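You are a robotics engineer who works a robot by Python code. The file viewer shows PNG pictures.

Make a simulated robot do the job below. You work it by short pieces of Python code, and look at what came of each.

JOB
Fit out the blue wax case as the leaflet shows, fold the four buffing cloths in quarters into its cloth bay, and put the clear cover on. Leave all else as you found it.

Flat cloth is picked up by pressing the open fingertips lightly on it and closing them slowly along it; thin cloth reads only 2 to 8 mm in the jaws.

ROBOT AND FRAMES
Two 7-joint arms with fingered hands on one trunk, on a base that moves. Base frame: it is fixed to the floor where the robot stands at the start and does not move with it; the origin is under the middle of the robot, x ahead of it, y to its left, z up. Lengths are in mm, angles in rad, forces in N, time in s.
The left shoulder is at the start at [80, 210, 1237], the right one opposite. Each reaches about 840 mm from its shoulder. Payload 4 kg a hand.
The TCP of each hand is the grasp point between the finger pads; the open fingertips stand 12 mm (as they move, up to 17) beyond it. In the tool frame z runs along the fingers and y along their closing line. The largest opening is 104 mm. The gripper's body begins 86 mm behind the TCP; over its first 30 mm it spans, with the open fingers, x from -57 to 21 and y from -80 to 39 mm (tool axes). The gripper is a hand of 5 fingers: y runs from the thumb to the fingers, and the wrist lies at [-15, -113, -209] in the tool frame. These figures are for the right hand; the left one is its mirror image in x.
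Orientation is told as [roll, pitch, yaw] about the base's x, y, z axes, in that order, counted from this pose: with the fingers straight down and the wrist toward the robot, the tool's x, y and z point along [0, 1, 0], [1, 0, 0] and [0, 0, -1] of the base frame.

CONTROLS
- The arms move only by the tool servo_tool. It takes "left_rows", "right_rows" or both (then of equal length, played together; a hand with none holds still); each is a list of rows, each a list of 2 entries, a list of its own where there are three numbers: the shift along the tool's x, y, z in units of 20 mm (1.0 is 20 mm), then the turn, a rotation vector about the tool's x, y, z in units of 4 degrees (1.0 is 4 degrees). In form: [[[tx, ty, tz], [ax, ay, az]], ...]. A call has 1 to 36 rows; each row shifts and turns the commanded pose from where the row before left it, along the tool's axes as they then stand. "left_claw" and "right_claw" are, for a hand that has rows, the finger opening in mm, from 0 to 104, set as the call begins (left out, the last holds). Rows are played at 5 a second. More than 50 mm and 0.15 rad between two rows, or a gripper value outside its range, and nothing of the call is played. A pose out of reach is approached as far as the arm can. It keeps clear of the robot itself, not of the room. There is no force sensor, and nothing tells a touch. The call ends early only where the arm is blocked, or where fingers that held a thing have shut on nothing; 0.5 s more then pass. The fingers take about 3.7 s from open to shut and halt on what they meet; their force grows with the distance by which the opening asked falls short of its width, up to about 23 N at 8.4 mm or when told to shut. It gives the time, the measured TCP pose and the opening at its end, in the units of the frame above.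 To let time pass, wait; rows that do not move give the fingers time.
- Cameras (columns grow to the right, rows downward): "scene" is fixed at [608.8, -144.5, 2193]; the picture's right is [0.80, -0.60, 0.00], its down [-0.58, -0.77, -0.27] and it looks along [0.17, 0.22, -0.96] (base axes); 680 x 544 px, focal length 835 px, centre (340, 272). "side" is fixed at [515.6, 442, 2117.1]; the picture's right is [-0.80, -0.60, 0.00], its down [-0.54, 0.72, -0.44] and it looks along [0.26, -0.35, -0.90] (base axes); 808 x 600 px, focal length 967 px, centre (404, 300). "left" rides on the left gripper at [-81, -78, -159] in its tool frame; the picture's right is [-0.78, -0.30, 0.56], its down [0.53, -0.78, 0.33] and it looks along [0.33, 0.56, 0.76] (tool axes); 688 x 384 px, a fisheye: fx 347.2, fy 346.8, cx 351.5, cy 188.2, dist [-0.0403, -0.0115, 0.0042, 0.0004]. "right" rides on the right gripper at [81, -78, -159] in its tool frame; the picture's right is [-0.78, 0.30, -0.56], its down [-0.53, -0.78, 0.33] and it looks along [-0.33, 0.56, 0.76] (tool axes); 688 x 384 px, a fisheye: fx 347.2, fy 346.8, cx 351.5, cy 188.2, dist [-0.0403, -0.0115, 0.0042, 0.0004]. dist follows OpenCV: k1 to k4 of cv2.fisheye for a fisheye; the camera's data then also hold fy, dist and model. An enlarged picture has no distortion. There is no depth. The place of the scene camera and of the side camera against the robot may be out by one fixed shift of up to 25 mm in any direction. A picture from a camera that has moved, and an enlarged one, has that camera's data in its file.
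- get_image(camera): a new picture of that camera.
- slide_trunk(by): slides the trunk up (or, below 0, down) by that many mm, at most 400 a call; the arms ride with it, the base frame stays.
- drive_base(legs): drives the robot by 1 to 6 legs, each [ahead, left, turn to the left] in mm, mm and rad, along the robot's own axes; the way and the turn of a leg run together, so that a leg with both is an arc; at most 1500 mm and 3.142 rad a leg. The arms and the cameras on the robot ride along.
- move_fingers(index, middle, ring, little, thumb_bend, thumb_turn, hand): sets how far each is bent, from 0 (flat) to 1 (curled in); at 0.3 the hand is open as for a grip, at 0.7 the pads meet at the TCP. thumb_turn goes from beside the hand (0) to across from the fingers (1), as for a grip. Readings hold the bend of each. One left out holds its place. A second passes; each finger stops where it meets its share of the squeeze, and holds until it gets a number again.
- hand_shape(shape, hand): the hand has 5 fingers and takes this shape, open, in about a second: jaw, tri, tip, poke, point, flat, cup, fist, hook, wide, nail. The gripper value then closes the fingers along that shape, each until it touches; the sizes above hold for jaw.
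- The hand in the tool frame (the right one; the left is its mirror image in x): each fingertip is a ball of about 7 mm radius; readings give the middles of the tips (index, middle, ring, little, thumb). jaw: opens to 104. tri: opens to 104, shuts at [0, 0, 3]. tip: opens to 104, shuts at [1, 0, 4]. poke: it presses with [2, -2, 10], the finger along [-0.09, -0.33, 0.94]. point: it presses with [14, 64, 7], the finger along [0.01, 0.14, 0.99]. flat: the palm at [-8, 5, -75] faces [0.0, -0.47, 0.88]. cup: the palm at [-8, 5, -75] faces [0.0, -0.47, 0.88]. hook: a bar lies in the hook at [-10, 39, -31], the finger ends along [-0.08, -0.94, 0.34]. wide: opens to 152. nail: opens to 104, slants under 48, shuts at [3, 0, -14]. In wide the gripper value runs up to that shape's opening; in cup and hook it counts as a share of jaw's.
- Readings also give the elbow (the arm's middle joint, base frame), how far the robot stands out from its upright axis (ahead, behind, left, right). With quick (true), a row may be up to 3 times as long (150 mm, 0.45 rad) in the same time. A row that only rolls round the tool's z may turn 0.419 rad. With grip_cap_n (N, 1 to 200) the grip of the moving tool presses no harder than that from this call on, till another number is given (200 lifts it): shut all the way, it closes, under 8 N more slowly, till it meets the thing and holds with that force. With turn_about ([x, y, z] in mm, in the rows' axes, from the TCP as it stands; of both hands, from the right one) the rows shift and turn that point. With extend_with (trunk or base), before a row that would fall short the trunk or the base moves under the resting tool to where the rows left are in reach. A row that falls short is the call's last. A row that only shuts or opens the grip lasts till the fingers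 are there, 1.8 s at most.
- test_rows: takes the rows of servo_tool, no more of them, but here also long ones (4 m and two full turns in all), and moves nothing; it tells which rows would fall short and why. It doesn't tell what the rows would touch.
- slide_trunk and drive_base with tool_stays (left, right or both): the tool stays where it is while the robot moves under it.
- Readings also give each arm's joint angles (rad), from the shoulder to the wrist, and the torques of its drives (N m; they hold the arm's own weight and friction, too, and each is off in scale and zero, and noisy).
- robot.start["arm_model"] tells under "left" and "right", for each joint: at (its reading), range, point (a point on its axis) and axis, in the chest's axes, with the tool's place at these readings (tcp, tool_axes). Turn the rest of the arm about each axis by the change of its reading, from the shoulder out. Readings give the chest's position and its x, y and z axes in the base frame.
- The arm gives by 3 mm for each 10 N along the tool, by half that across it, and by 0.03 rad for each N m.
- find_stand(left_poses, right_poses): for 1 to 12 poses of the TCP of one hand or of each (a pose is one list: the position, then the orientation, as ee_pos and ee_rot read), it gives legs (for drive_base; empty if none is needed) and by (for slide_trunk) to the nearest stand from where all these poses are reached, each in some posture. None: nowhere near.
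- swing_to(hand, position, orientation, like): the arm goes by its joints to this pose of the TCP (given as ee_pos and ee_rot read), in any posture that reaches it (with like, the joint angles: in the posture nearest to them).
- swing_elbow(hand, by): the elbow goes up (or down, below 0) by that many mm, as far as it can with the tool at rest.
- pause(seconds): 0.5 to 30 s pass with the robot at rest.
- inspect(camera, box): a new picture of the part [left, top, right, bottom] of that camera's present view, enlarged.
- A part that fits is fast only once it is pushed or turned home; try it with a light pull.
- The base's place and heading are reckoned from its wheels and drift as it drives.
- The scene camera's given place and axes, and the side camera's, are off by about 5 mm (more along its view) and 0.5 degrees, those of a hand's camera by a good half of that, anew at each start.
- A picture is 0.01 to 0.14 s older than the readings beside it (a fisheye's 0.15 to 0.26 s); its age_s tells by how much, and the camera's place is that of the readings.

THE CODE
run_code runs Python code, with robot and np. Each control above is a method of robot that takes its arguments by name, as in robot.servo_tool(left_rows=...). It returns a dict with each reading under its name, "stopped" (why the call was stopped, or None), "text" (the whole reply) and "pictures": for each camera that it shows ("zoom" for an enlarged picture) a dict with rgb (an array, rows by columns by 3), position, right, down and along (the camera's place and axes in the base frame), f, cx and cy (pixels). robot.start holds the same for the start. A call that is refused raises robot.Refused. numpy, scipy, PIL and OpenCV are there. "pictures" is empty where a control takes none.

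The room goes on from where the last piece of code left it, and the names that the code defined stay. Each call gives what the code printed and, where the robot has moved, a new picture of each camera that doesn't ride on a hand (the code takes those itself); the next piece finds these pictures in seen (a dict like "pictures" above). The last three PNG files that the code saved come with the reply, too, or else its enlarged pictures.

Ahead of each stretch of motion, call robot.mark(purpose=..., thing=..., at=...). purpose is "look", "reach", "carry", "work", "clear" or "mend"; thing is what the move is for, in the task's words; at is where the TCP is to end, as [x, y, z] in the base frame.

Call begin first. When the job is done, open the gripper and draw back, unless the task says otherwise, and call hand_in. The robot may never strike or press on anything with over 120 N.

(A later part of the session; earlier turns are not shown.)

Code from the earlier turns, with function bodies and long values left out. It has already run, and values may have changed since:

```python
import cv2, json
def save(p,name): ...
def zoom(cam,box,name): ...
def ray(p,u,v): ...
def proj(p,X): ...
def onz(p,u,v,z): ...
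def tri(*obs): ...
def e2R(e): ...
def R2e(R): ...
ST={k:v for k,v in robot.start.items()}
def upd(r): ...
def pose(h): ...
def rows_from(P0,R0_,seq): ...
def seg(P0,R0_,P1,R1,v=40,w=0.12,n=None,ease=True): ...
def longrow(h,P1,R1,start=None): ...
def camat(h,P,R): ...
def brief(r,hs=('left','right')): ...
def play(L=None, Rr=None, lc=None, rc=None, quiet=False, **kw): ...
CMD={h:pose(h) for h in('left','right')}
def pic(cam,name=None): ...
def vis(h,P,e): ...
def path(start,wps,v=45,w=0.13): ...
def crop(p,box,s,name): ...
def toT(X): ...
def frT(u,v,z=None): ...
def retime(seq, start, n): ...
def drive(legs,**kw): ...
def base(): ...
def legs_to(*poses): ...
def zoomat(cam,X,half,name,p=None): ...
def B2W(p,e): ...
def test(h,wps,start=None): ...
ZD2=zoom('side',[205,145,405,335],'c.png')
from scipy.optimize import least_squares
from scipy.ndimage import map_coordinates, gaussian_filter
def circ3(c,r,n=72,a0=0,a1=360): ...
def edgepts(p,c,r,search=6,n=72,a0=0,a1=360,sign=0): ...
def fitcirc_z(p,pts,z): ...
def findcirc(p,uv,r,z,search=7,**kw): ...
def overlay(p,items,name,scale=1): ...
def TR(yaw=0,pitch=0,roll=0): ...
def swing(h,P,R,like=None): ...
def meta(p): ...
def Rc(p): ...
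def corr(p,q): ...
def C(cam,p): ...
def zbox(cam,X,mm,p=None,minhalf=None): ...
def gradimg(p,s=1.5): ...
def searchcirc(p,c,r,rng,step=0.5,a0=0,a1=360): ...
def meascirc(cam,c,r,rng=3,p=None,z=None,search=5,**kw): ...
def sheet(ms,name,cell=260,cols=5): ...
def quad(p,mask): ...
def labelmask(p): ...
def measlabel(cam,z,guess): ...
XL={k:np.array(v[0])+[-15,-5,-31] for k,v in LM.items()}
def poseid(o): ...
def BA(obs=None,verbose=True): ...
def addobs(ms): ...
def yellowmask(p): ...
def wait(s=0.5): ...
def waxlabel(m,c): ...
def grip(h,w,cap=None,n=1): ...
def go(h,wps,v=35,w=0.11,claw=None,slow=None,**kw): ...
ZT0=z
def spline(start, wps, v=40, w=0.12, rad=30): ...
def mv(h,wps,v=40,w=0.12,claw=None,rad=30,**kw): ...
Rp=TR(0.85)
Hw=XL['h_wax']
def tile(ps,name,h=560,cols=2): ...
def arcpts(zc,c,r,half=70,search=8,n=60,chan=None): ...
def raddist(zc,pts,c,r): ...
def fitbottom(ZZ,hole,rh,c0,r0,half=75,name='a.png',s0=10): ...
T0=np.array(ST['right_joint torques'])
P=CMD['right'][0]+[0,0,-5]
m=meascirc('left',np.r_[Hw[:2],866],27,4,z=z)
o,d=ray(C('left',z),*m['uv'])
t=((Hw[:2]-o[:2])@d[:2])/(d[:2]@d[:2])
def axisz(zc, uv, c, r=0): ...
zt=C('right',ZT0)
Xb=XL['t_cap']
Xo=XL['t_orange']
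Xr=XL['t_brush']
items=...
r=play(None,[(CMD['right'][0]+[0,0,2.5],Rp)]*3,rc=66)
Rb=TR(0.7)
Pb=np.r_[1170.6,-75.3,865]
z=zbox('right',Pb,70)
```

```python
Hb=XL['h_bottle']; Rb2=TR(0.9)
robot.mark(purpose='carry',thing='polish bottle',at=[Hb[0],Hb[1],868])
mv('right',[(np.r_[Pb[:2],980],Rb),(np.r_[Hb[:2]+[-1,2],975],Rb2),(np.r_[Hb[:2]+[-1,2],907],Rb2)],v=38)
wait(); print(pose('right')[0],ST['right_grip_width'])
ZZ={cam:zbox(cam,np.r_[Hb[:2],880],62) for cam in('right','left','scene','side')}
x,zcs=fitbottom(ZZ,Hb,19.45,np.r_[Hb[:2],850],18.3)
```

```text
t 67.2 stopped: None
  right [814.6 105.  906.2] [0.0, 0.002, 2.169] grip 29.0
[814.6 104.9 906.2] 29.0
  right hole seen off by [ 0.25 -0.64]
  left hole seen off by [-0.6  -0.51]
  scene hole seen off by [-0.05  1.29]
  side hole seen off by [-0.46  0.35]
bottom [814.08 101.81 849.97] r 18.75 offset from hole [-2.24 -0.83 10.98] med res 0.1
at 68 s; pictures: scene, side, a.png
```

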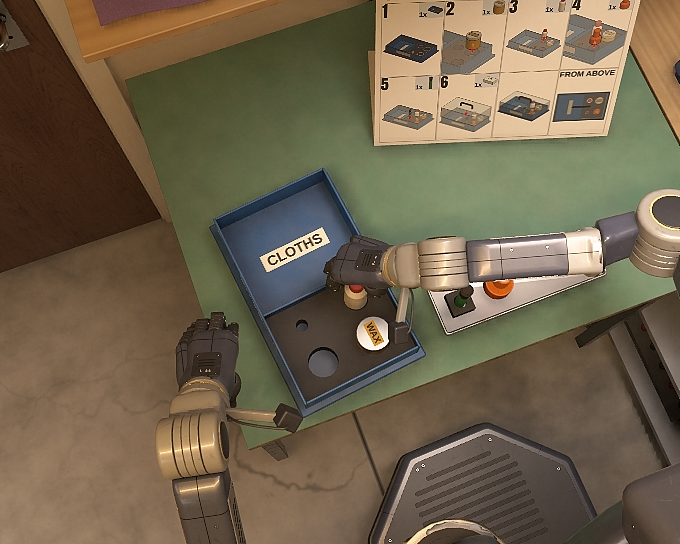

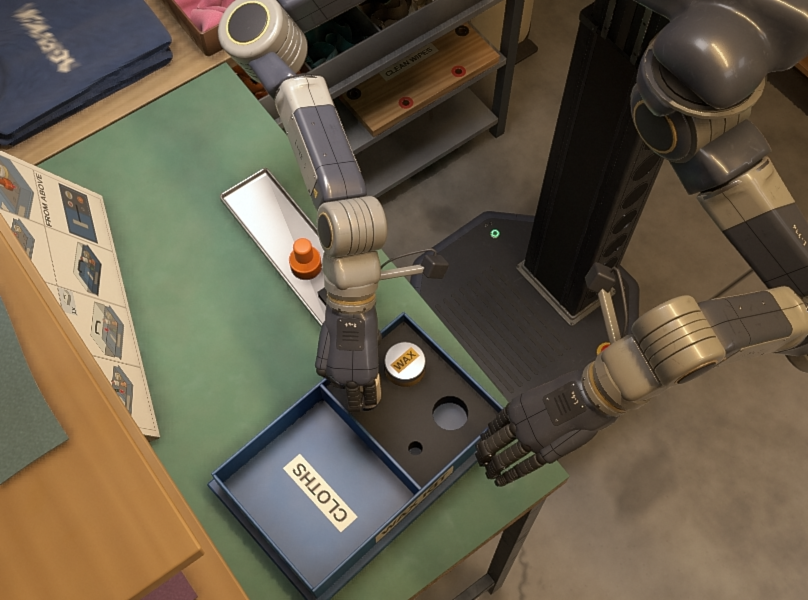

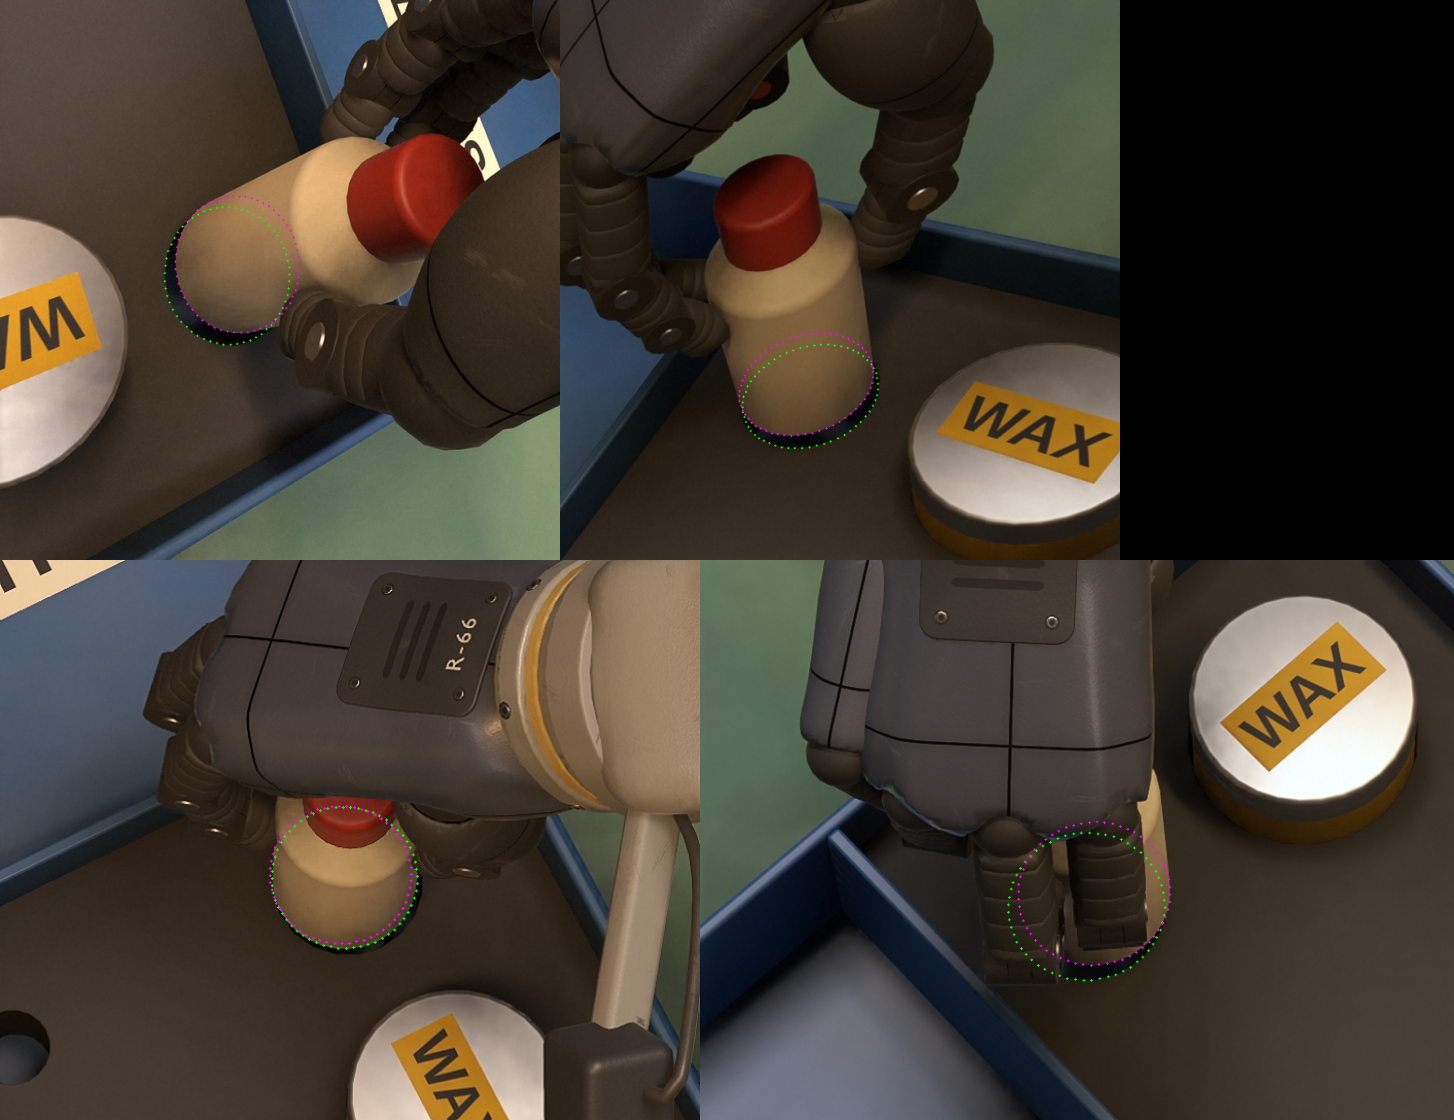

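```python
x,zcs=fitbottom({k:ZZ[k] for k in('right','left','side')},Hb,19.45,x[:3],18.3,name='b.png',s0=6)
def fitarc(zcs,c0,r0,half=70,s0=12):
    x=np.r_[c0,r0]
    for s in(s0,6,3):
        P_={cam:arcpts(zc,x[:3],x[3],half,s) for cam,zc in zcs.items()}
        f=lambda q: np.r_[np.concatenate([raddist(zcs[c],P_[c],q[:3],q[3]) for c in zcs]),(q[3]-r0)*2]
        s_=least_squares(f,x,loss='cauchy',f_scale=0.2); x=s_.x
    return x,np.median(abs(s_.fun))
print(fitarc({'right':zcs['right'],'left':zcs['left'],'scene':C('scene',ZZ['scene'])},np.r_[x[:2],922],12))
```

```text
right hole seen off by [ 0.25 -0.64]
  left hole seen off by [-0.6  -0.51]
  side hole seen off by [-0.46  0.35]
bottom [814.08 101.8  850.  ] r 18.75 offset from hole [-2.24 -0.84 11.02] med res 0.09
(array([814.5 , 102.76, 924.5 ,  12.03]), np.float64(0.044650953337914245))
at 68 s; pictures: b.png
```

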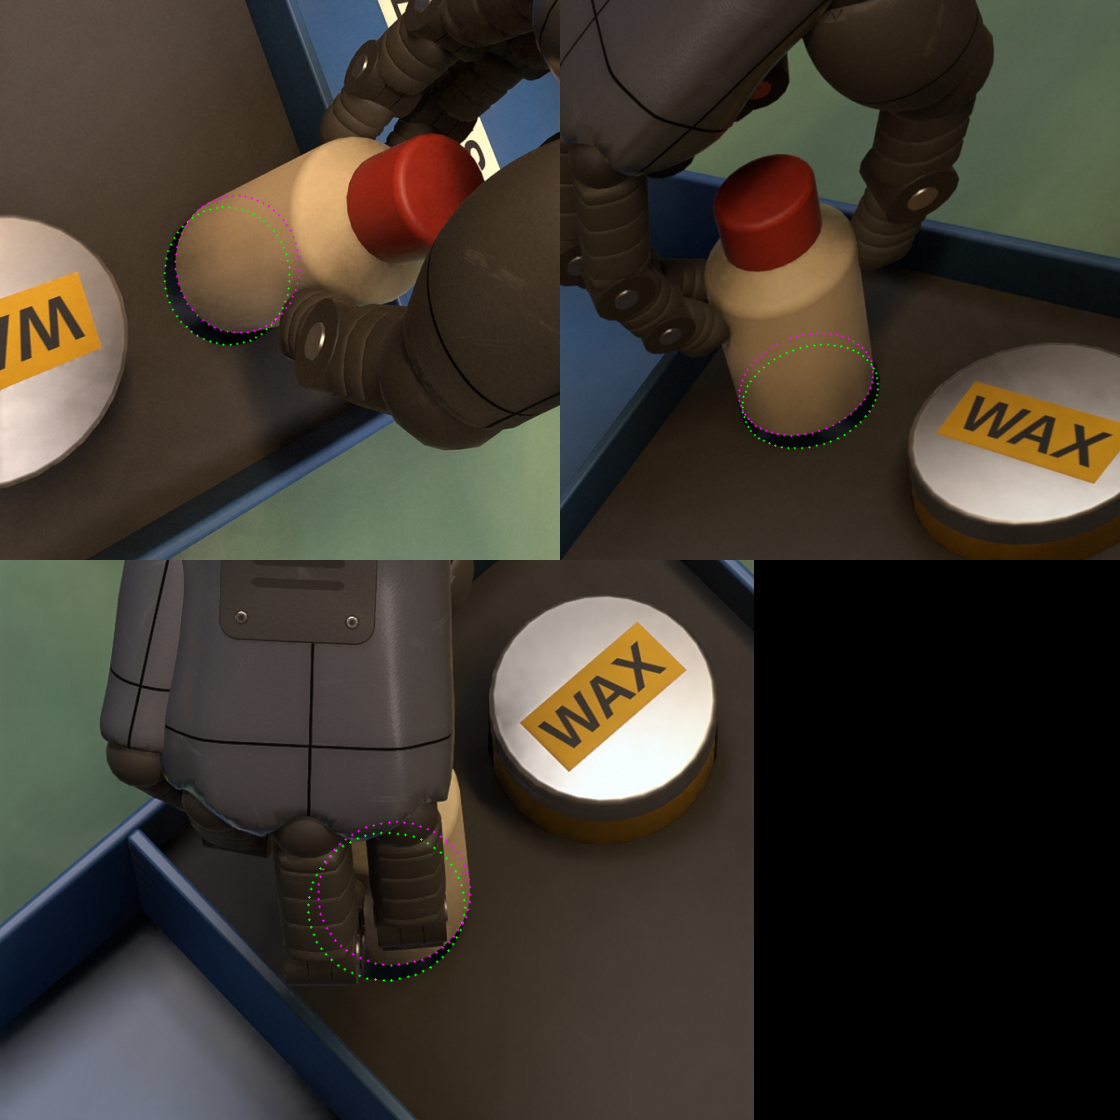

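```python
def insert(h,xy,zmouth,zseat,R,press=3):
    P=np.r_[xy,zmouth]
    r=go(h,[(P,R)],v=5,quiet=True); e=np.array(xy)-pose(h)[0][:2]; print('at mouth',pose(h)[0],'err',e)
    T0=np.array(ST[h+'_joint torques'])
    xy2=np.array(xy)+np.clip(e,-1,1)*0.6
    r=go(h,[(np.r_[xy2,zmouth-6],R)],v=3,quiet=True); print(pose(h)[0],np.array(r[h+'_joint torques'])-T0)
    if pose(h)[0][2]>zmouth-6+1.8: print('held up'); return
    r=go(h,[(np.r_[(xy2+xy)/2,zseat+3],R),(np.r_[xy,zseat-press],R)],v=6,quiet=True); print(pose(h)[0],np.array(r[h+'_joint torques'])-T0,r['stopped'],r[h+'_grip_width'])
insert('right',np.array([816.9,105.7]),900,867.7,Rb2)
wait()
ZZ={cam:zbox(cam,np.r_[Hb[:2],870],55) for cam in('right','left','scene')}
tile(list(ZZ.values()),'b.png',cols=3,h=450)
print(fitarc({c:C(c,z) for c,z in ZZ.items()},np.r_[Hb[:2],886],12))
```

```text
at mouth [816.1 106.1 899.2] err [ 0.8 -0.4]
[817.4 105.7 893.7] [ 0.6  -0.56 -0.01  0.57  0.07  0.   -0.01]
[815.9 106.1 868. ] [-0.03 -4.16 -2.41 -1.48  0.1  -0.39 -0.08] None 28.8
(array([815.94, 103.7 , 885.53,  12.04]), np.float64(0.08082002151815271))
at 71 s; pictures: scene, side, b.png
```

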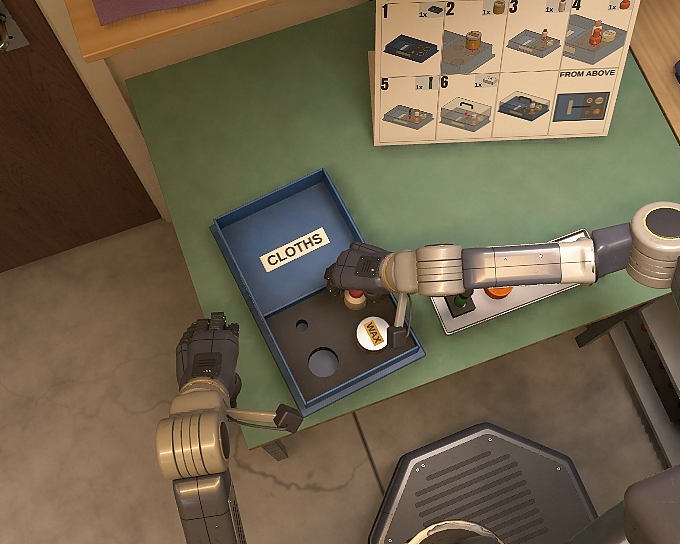

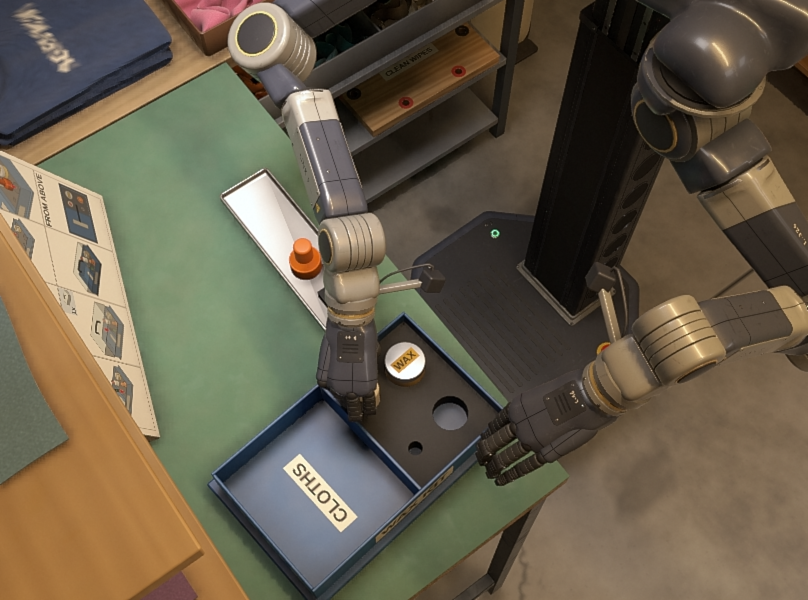

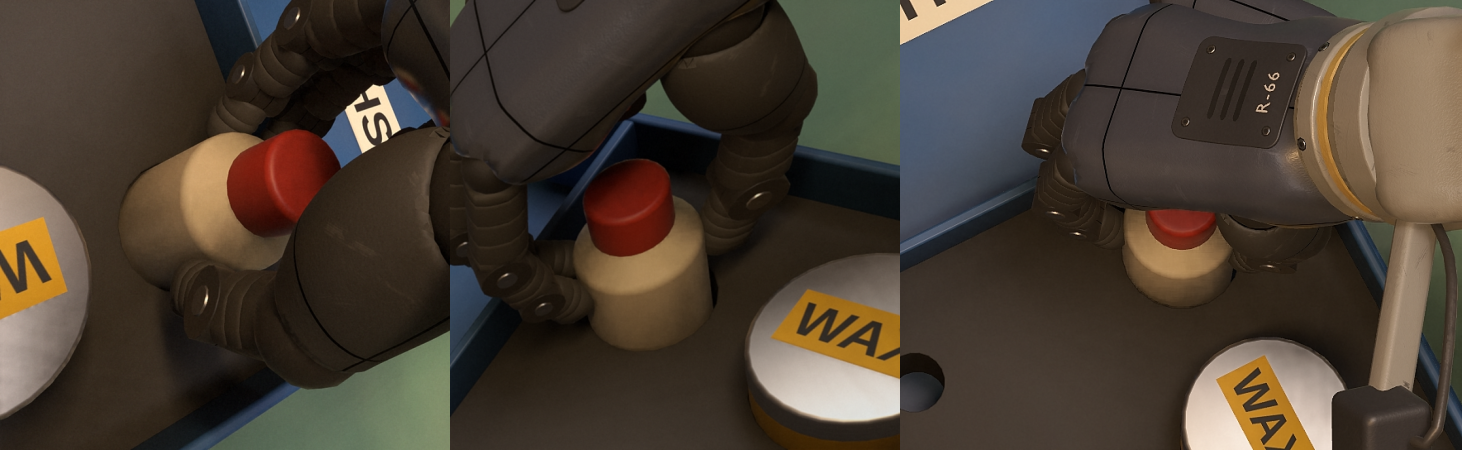

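```python
robot.mark(purpose='clear',thing='polish bottle',at=[817,106,940])
P0=CMD['right'][0]
r=play(None,[(P0+[0,0,2.5],Rb2)]*3,rc=50)
Ro=TR(0.7); Po=np.r_[1027.8,-17.8,864]
robot.mark(purpose='reach',thing='orange applicator',at=Po.tolist())
mv('right',[(np.r_[P0[:2],945],Rb2),(np.r_[Po[:2],940],Ro),(Po,Ro)],v=38,claw=52)
grip('right',0,cap=12); 
Ho=XL['h_orange']; Ro2=TR(1.0)
wp=[(np.r_[Po[:2],985],Ro),(np.r_[Ho[:2]+[-1.5,2],975],Ro2),(np.r_[Ho[:2]+[-1.5,2],907],Ro2)]
print(pose('right')[0])
if ST['right_grip_width']>12 and test('right',wp):
    robot.mark(purpose='carry',thing='orange applicator',at=[Ho[0],Ho[1],867])
    mv('right',wp,v=38); wait(); print(pose('right')[0],ST['right_grip_width'])
    ZZ={cam:zbox(cam,np.r_[Ho[:2],870],62) for cam in('right','left','scene','side')}
    x,zcs=fitbottom(ZZ,Ho,24.35,np.r_[Ho[:2],851],23.5)
```

```text
t 72.4 stopped: None
  right [816.8 105.2 866.4] [0.0, 0.002, 2.169] grip 46.4
t 75.1 stopped: None
  right [1027.3  -17.9  863.3] [0.0, -0.002, 1.972] grip 52.7
t 77.4 None grip 21.4 [[9.3, 15.3, 4.1], [-9.4, 15.6, 2.5], [-25.4, -6.8, -59.5], [-36.1, -7.1, -66.6], [-0.3, -18.4, 2.6]]
[1027.9  -17.8  863.4]
right every row is in reach
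t 81.3 stopped: None
  right [709.   52.6 906.1] [0.002, 0.0, 2.274] grip 20.2
[709.2  52.6 906.2] 20.2
  right hole seen off by [-0.23 -0.58]
  left hole seen off by [-0.65 -0.49]
  scene hole seen off by [-0.25 -0.79]
  side hole seen off by [ 1.87 -0.21]
bottom [710.01  47.97 854.83] r 23.97 offset from hole [ 0.17 -2.01 15.85] med res 0.31
at 82 s; pictures: scene, side, a.png
```

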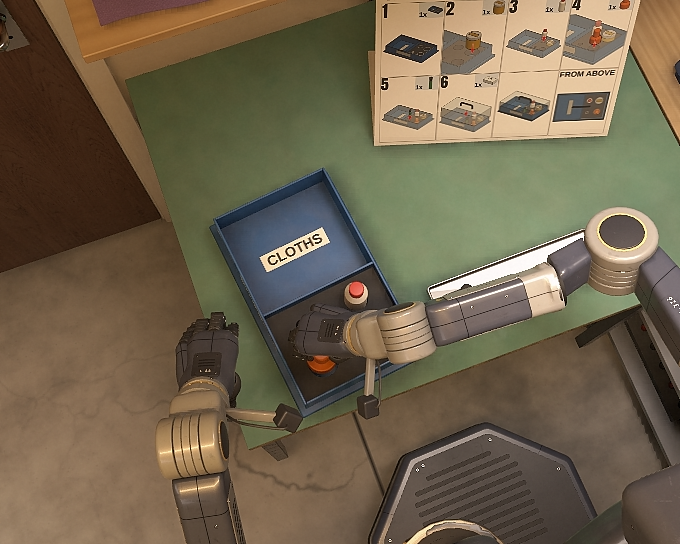

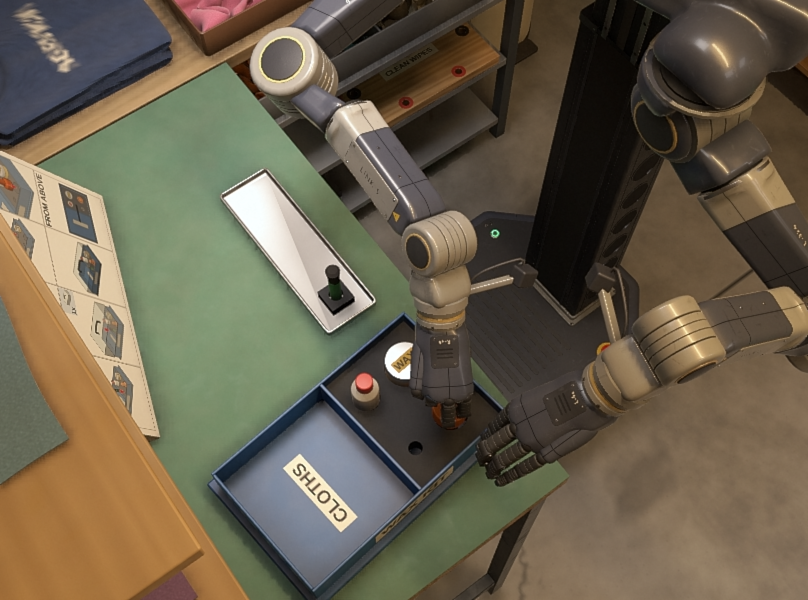

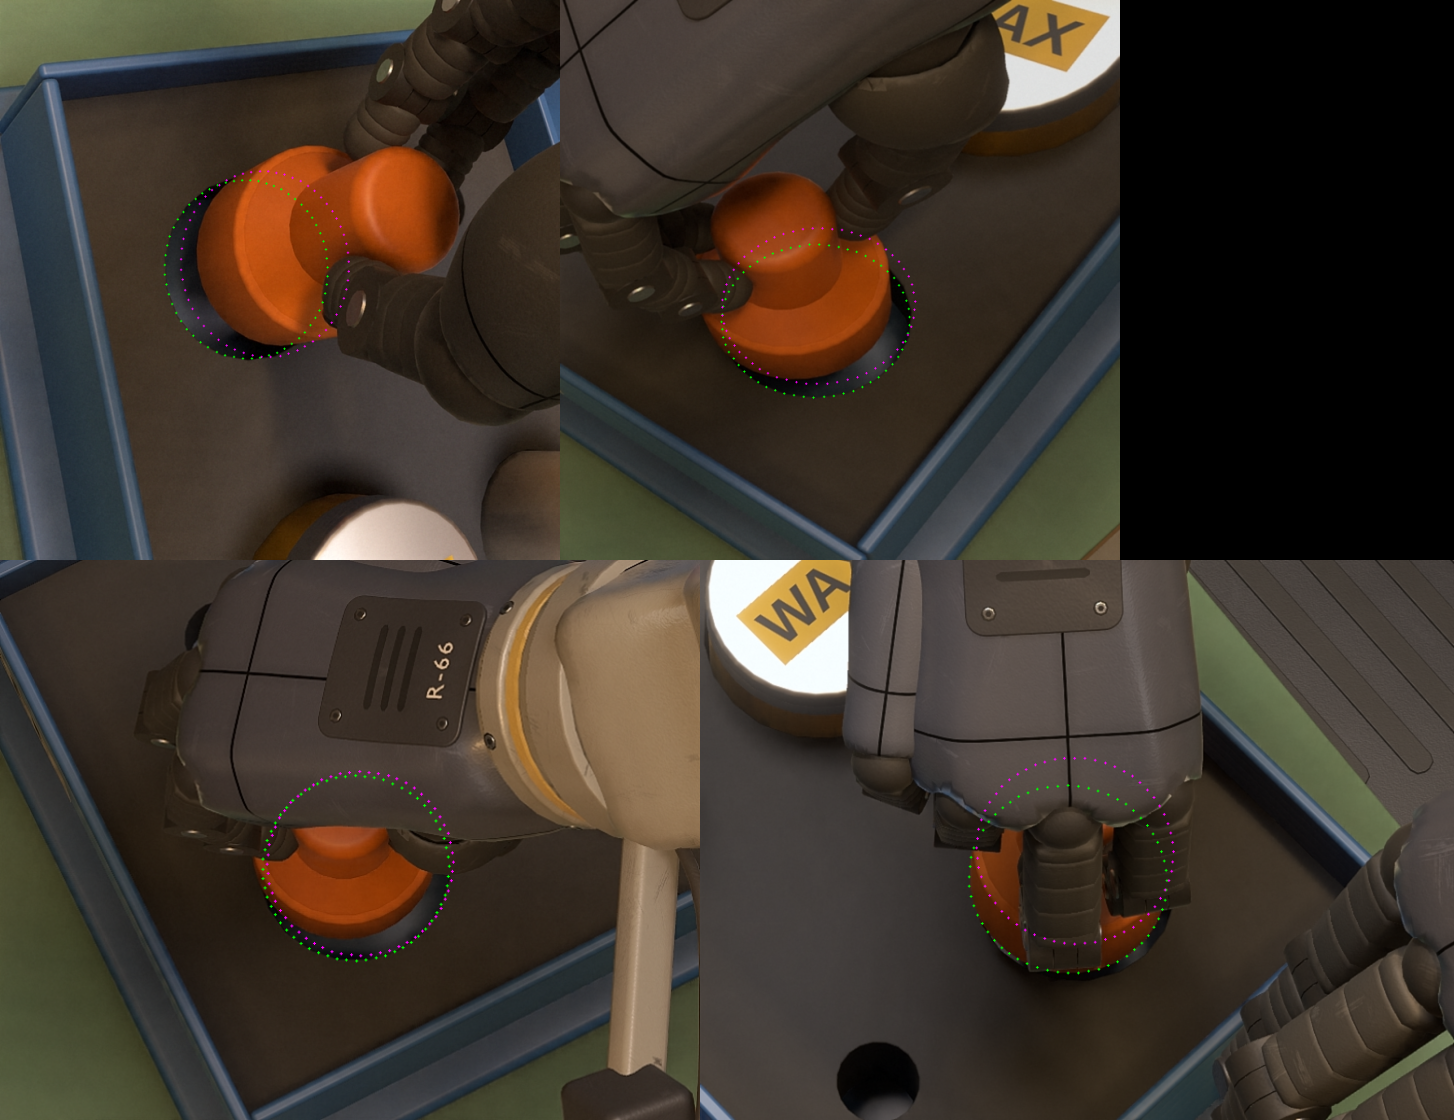

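```python
zc3={k:zcs[k] for k in('right','left','scene')}
def tri_arc(clicks,r,z0):
    # clicks: {cam:[(u,v),...]} rough points on the arc
    f=lambda q: np.concatenate([raddist(zc3[c],np.array(p,float),q,r) for c,p in clicks.items()])
    return least_squares(f,np.r_[Ho[:2],z0]).x
k=688/560; ks=544/560
b0=tri_arc({'right':np.array([(198,250),(215,305),(270,343),(222,185)])*k,'left':np.array([(800-560,380),(870-560,342),(735-560,360)])*k,'scene':np.array([(340,938-560),(410,905-560),(275,905-560)])*ks},23.5,852); print(b0)
xb,e=fitarc(zc3,b0,23.5,half=65,s0=7); print(xb,e,xb[:3]-Ho)
h0=tri_arc({'right':np.array([(290,225),(298,258),(310,190)])*k,'left':np.array([(785-560,309),(830-560,290),(755-560,303)])*k,'scene':np.array([(345,877-560),(380,862-560),(305,860-560)])*ks},13,880); print(h0)
xh,e=fitarc(zc3,h0,13,half=50,s0=7); print(xh,e)
ims=[]
for cam,zc in zc3.items():
    im=zc['rgb'].copy()
    for X,col in[(circ3(xb[:3],xb[3],60),(255,0,255)),(circ3(xh[:3],xh[3],40),(0,255,255)),(circ3(Ho,24.35,60),(0,255,0))]:
        for q in proj(zc,X): cv2.circle(im,(int(q[0]),int(q[1])),1,col,-1)
    ims.append(im)
tile(ims,'a.png',h=680)
print(ST['right_fingertips'])
```

```text
[709.4   54.66 850.06]
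[709.71  53.91 850.99  23.7 ] 0.08427540209006779 [-0.13  3.93 12.01]
[709.94  53.75 882.89]
[709.9   53.67 883.79  13.57] 0.07435902027438068
[[9.3, 15.3, 4.1], [-10.2, 15.4, 2.1], [-26.3, -4.5, -64.6], [-37.0, -5.3, -70.6], [-0.4, -18.1, 3.1]]
at 82 s; pictures: a.png
```

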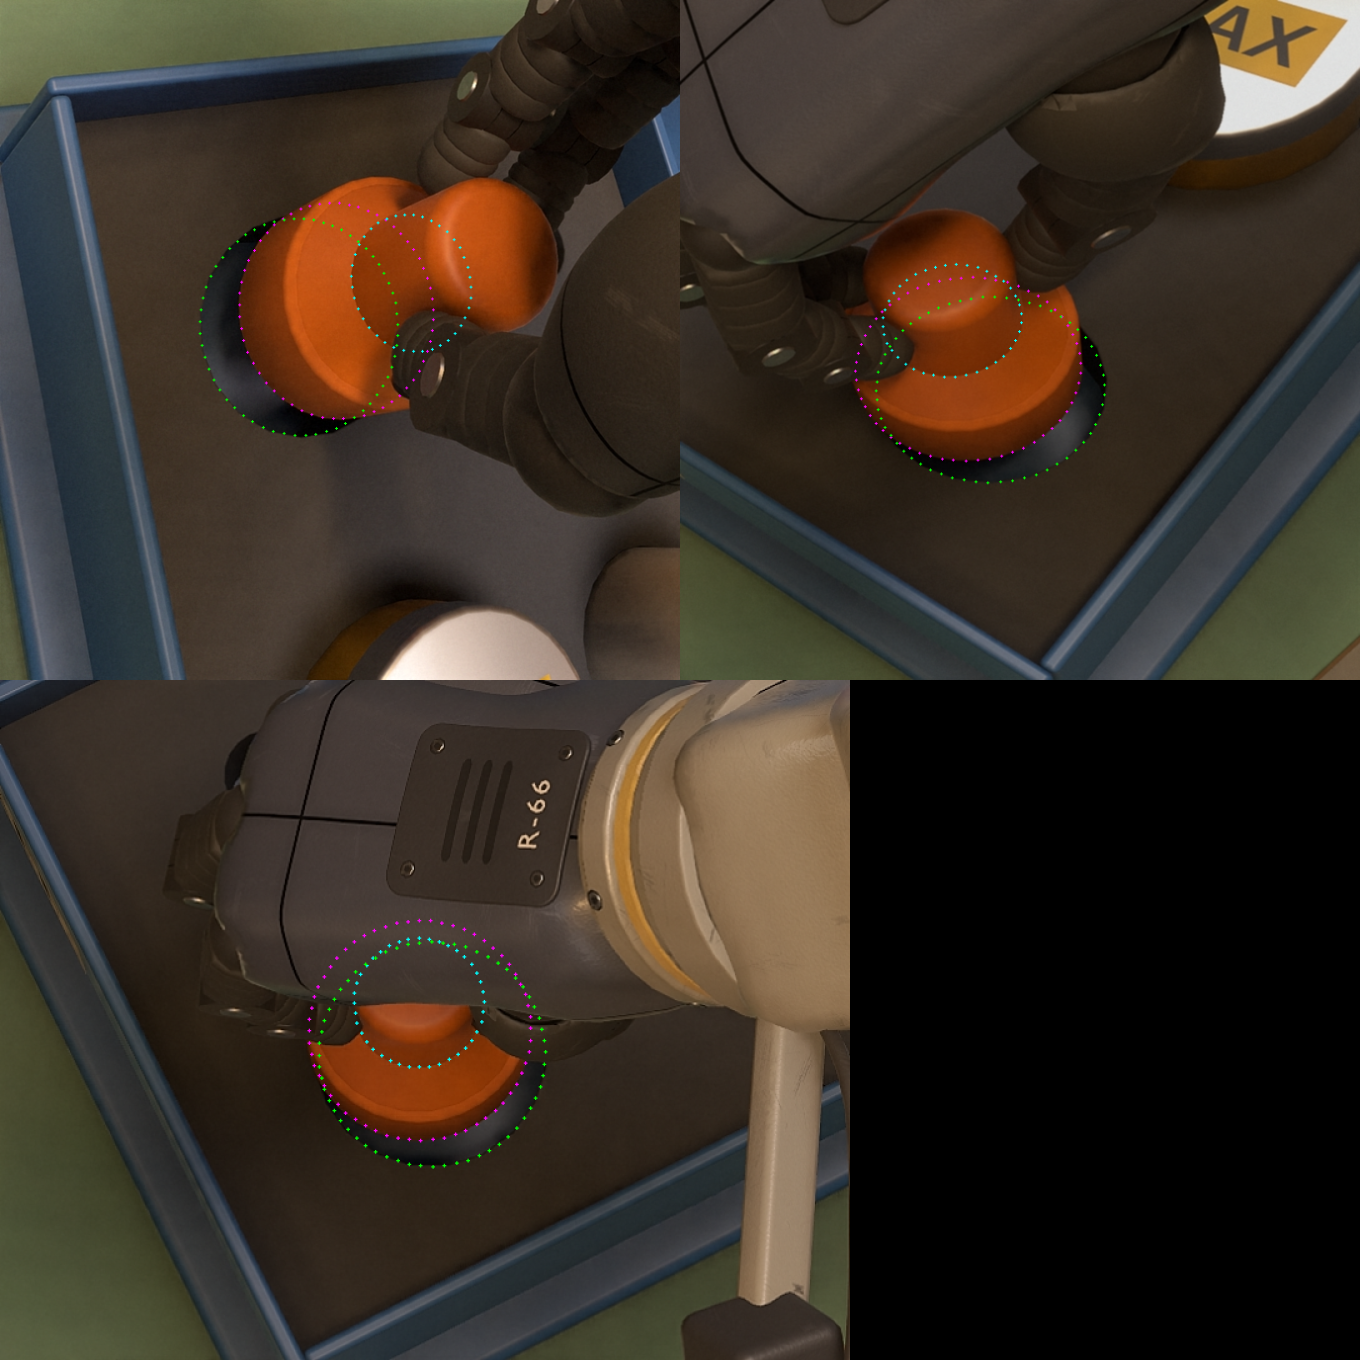

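```python
insert('right',np.array([709.4,48.6]),899,867.1,Ro2)
wait()
ZZ={cam:zbox(cam,np.r_[Ho[:2],860],55) for cam in('right','left','scene')}
tile(list(ZZ.values()),'b.png',cols=3,h=450)
print(fitarc({c:C(c,z) for c,z in ZZ.items()},np.r_[Ho[:2],844],13.5,half=50,s0=7))
print(ST['right_fingertips'])
```

```text
at mouth [709.5  49.5 898.3] err [-0.1 -0.9]
[709.7  48.7 892.9] [ 0.02 -0.06 -0.24  0.06 -0.06  0.04  0.09]
[709.9  49.5 866.9] [-0.66 -4.37 -2.13 -1.17  0.07 -0.23 -0.05] None 20.2
(array([710.36,  50.15, 845.62,  13.96]), np.float64(0.04340716917719423))
[[7.7, 14.8, 4.4], [-10.2, 15.4, 2.1], [-26.3, -4.5, -64.6], [-37.0, -5.3, -70.6], [-0.4, -18.1, 3.1]]
at 86 s; pictures: scene, side, b.png
```

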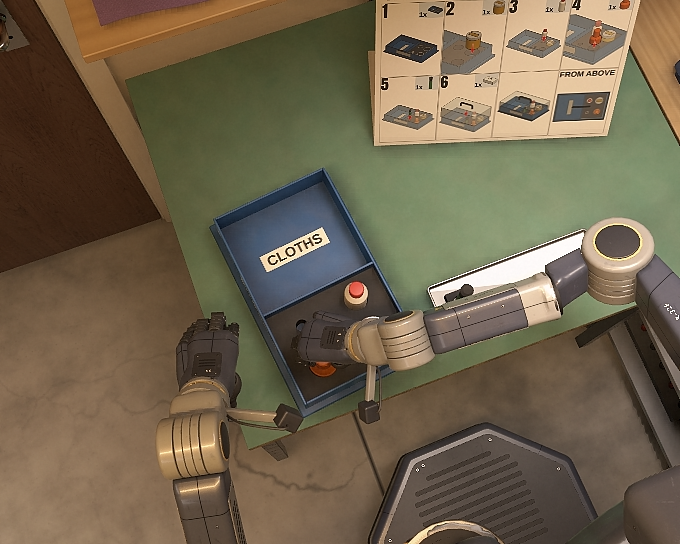

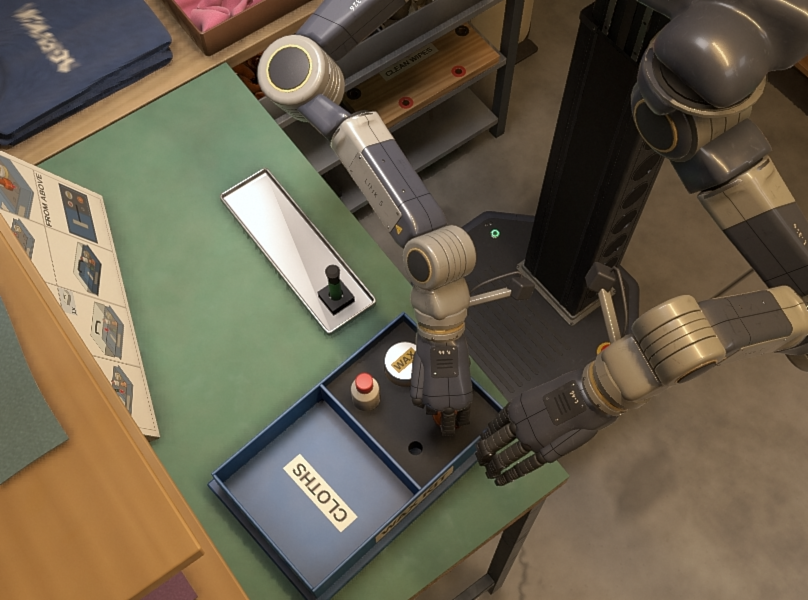

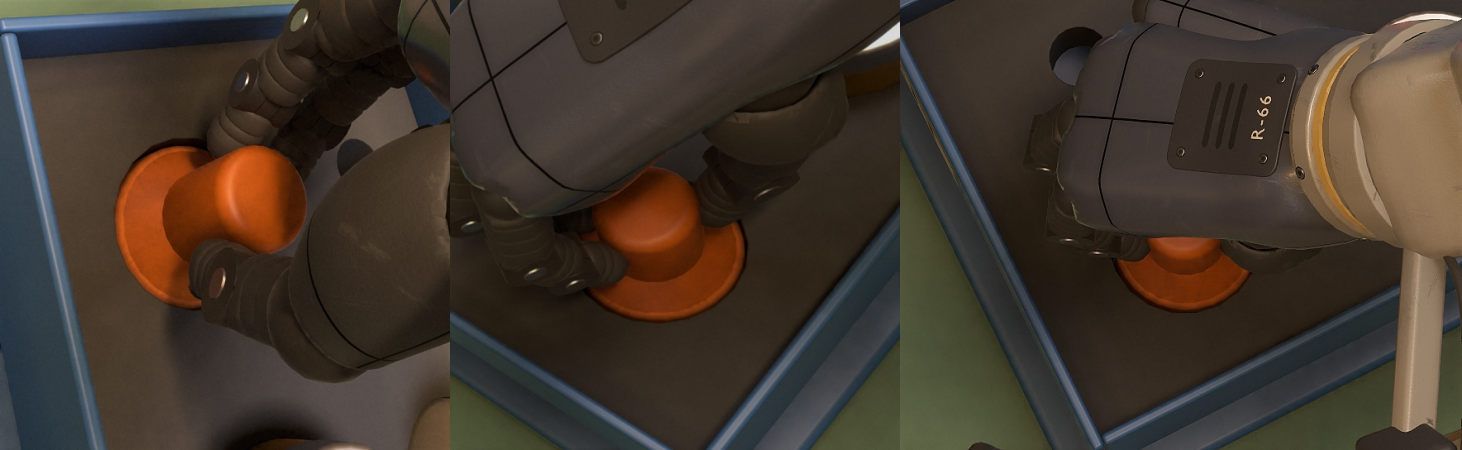

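```python
robot.mark(purpose='clear',thing='orange applicator',at=[709,49,940])
P0=CMD['right'][0]
r=play(None,[(P0+[0,0,2.5],Ro2)]*3,rc=42)
Rr_=TR(0.7); Pr=np.r_[956.6,-2.2,867]
robot.mark(purpose='reach',thing='brush',at=Pr.tolist())
mv('right',[(np.r_[P0[:2],945],Ro2),(np.r_[Pr[:2],942],Rr_),(Pr,Rr_)],v=38,claw=42)
grip('right',0,cap=9); wait()
z=zbox('right',Pr,70); save(z,'a.png')
```

```text
t 86.6 stopped: None
  right [710.3  49.3 866.1] [0.002, 0.0, 2.274] grip 38.9
t 89.4 stopped: None
  right [957.   -2.3 866.6] [0.0, -0.002, 1.97] grip 42.1
t 92.2 None grip 11.2 [[8.8, 11.2, 3.8], [-8.3, 12.4, 3.9], [-24.5, -6.2, -65.5], [-36.5, -6.6, -70.7], [0.4, -13.4, 2.9]]
at 93 s; pictures: scene, side, a.png
```

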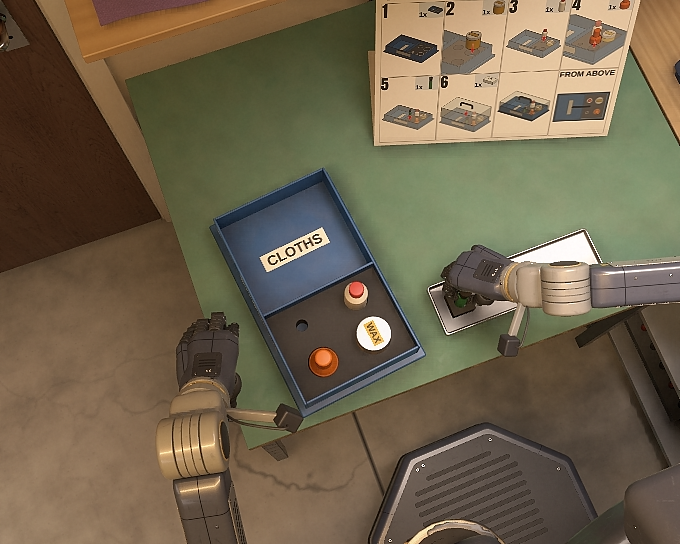

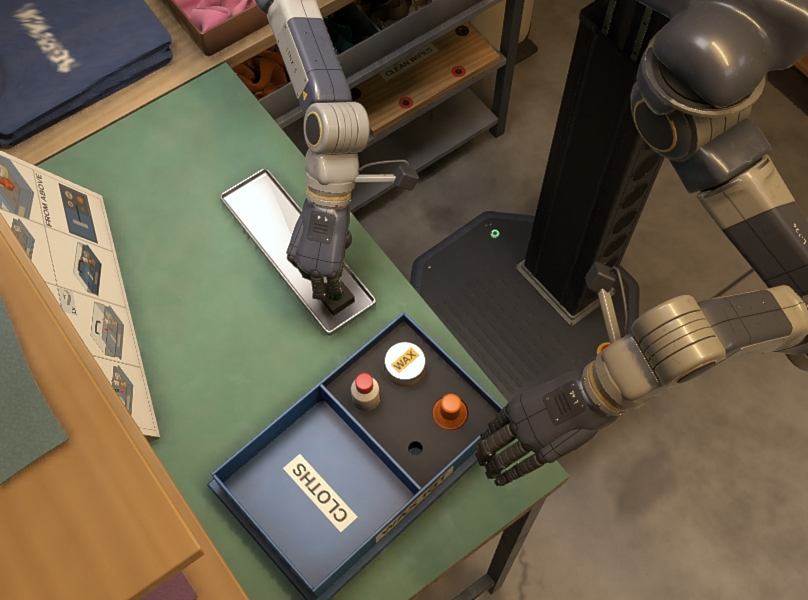

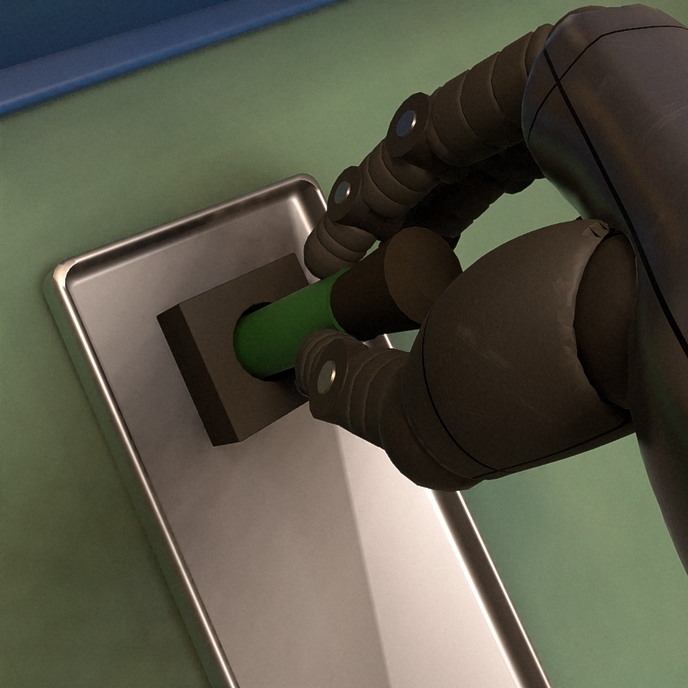

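```python
Hr=XL['h_brush']; Rr2=TR(0.95)
wp=[(np.r_[Pr[:2],990],Rr_),(np.r_[Hr[:2],985],Rr2),(np.r_[Hr[:2],910],Rr2)]
if test('right',wp):
    robot.mark(purpose='carry',thing='brush',at=[Hr[0],Hr[1],870])
    mv('right',wp,v=36); wait(); print(pose('right')[0],ST['right_grip_width'])
    ZZ={cam:zbox(cam,np.r_[Hr[:2],872],50) for cam in('right','left','scene','side')}
    x,zcs=fitbottom({k:ZZ[k] for k in('right','left','scene')},Hr,9.82,np.r_[Hr[:2],851],9.1)
```

```text
right every row is in reach
t 96.0 stopped: None
  right [717.5 119.5 909.2] [0.0, 0.005, 2.22] grip 11.3
[717.6 120.3 909.2] 9.4
  right hole seen off by [-0.72 -0.05]
  left hole seen off by [-0.22 -0.05]
  scene hole seen off by [ 0.11 -0.21]
bottom [718.16 122.17 849.52] r 8.99 offset from hole [ 0.42  2.55 10.51] med res 0.09
at 96 s; pictures: scene, side, a.png
```

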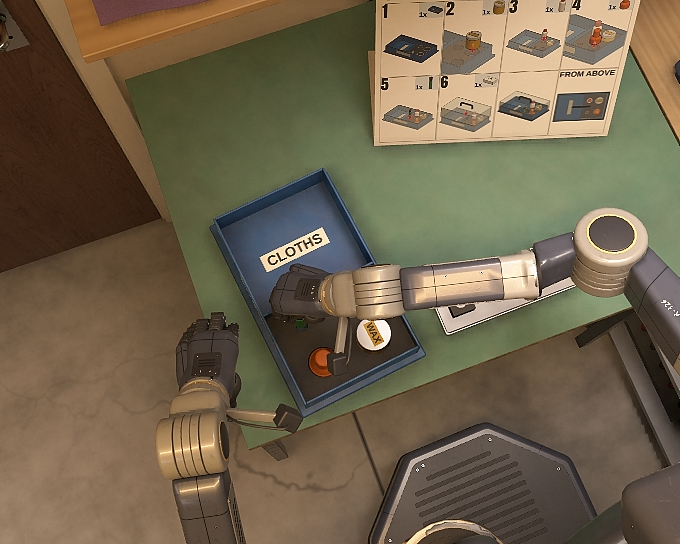

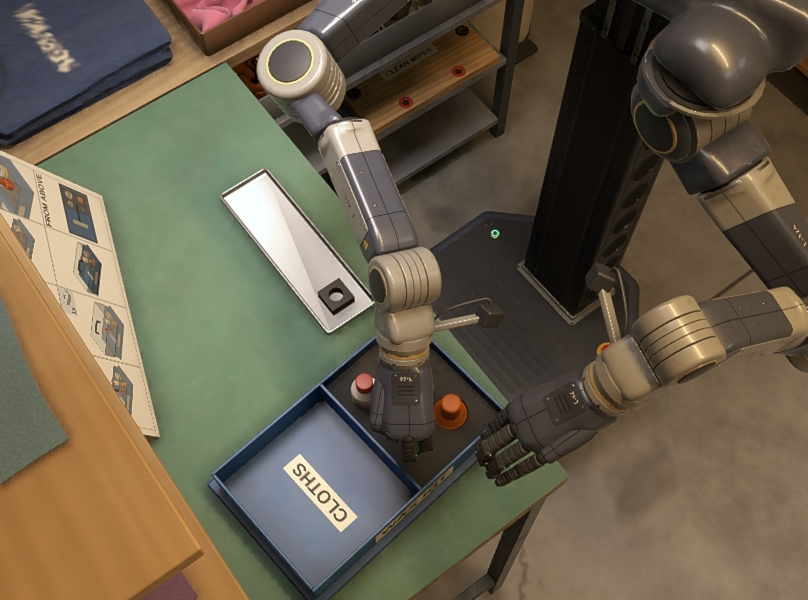

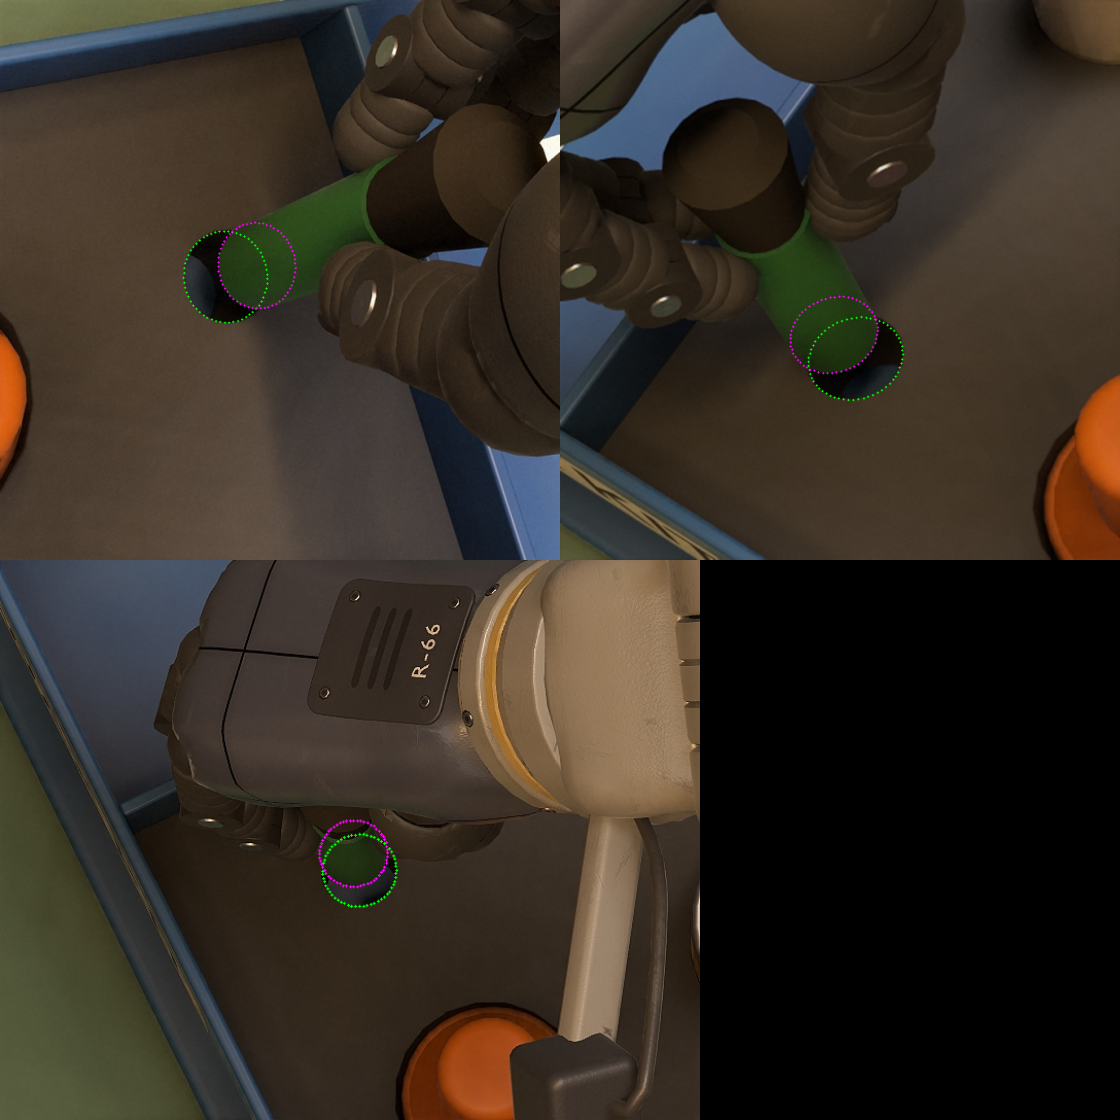

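```python
zc3={k:zcs[k] for k in('right','left')}
h0=tri_arc({'right':np.array([(366,205),(372,232),(378,172)])*k,'left':np.array([(767-560,253),(795-560,240),(735-560,243)])*k},8,915); print(h0)
xh,e=fitarc(zc3,h0,8,half=50,s0=5); print(xh,e)
tilt=(xh[:2]-x[:2])/(xh[2]-x[2]); print('tilt deg',np.degrees(tilt),ST['right_fingertips'])
if np.linalg.norm(tilt)<0.04:
    insert('right',np.array([717.6-0.42,120.3-2.55]),902,870.3,Rr2)
    wait()
    ZZ={cam:zbox(cam,np.r_[Hr[:2],860],55) for cam in('right','left','scene')}
    tile(list(ZZ.values()),'b.png',cols=3,h=450)
    print(fitarc({c:C(c,ZZ[c]) for c in('right','left')},np.r_[Hr[:2],xh[2]-39],8,half=50,s0=7))
```

```text
[709.37 118.75 899.85]
[709.61 118.31 905.38  10.35] 0.15517044470167374
tilt deg [-8.77 -3.96] [[8.8, 11.2, 3.8], [-9.8, 11.5, 2.3], [-24.7, -4.2, -65.7], [-36.9, -6.0, -69.3], [-0.7, -13.5, 2.8]]
at 96 s; pictures: none, as the robot has not moved
```

```python
def greenmask(p):
    a=p['rgb'].astype(float); return (gaussian_filter(a[...,1]-a[...,0],1.2)>8)&(gaussian_filter(a[...,1]-a[...,2],1.2)>18)
ct={c:None for c in zc3}
for c,uv in(('right',np.array((490,168))*k),('left',np.array((725-560,151))*k)):
    u,r,e=findcirc(zc3[c],uv,10.6,938,search=8); ct[c]=u; print(c,u,r,e)
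Xt,e=tri(*[(zc3[c],*ct[c]) for c in ct]); print('top',Xt,e,'tilt',np.degrees((Xt[:2]-x[:2])/(Xt[2]-x[2])))
ims=[]
for cam,zc in zc3.items():
    im=(255*(zc['rgb']/255.)**0.6).astype(np.uint8)
    for s,r_ in[(0,9),(0.25,9),(0.5,9),(0.76,9),(1,10.6)]:
        for q in proj(zc,circ3(x[:3]+(Xt-x[:3])*s,r_,40)): cv2.circle(im,(int(q[0]),int(q[1])),1,(255,0,255),-1)
    ims.append(im)
tile(ims,'a.png',h=688)
```

```text
right [605.92 212.05] 10.861344454816424 0.08945531711634125
left [201.11 189.18] 11.023972420336497 0.07090902562945622
top [716.97 120.   937.11] [0.01 0.01] tilt [-0.78 -1.42]
at 96 s; pictures: a.png
```

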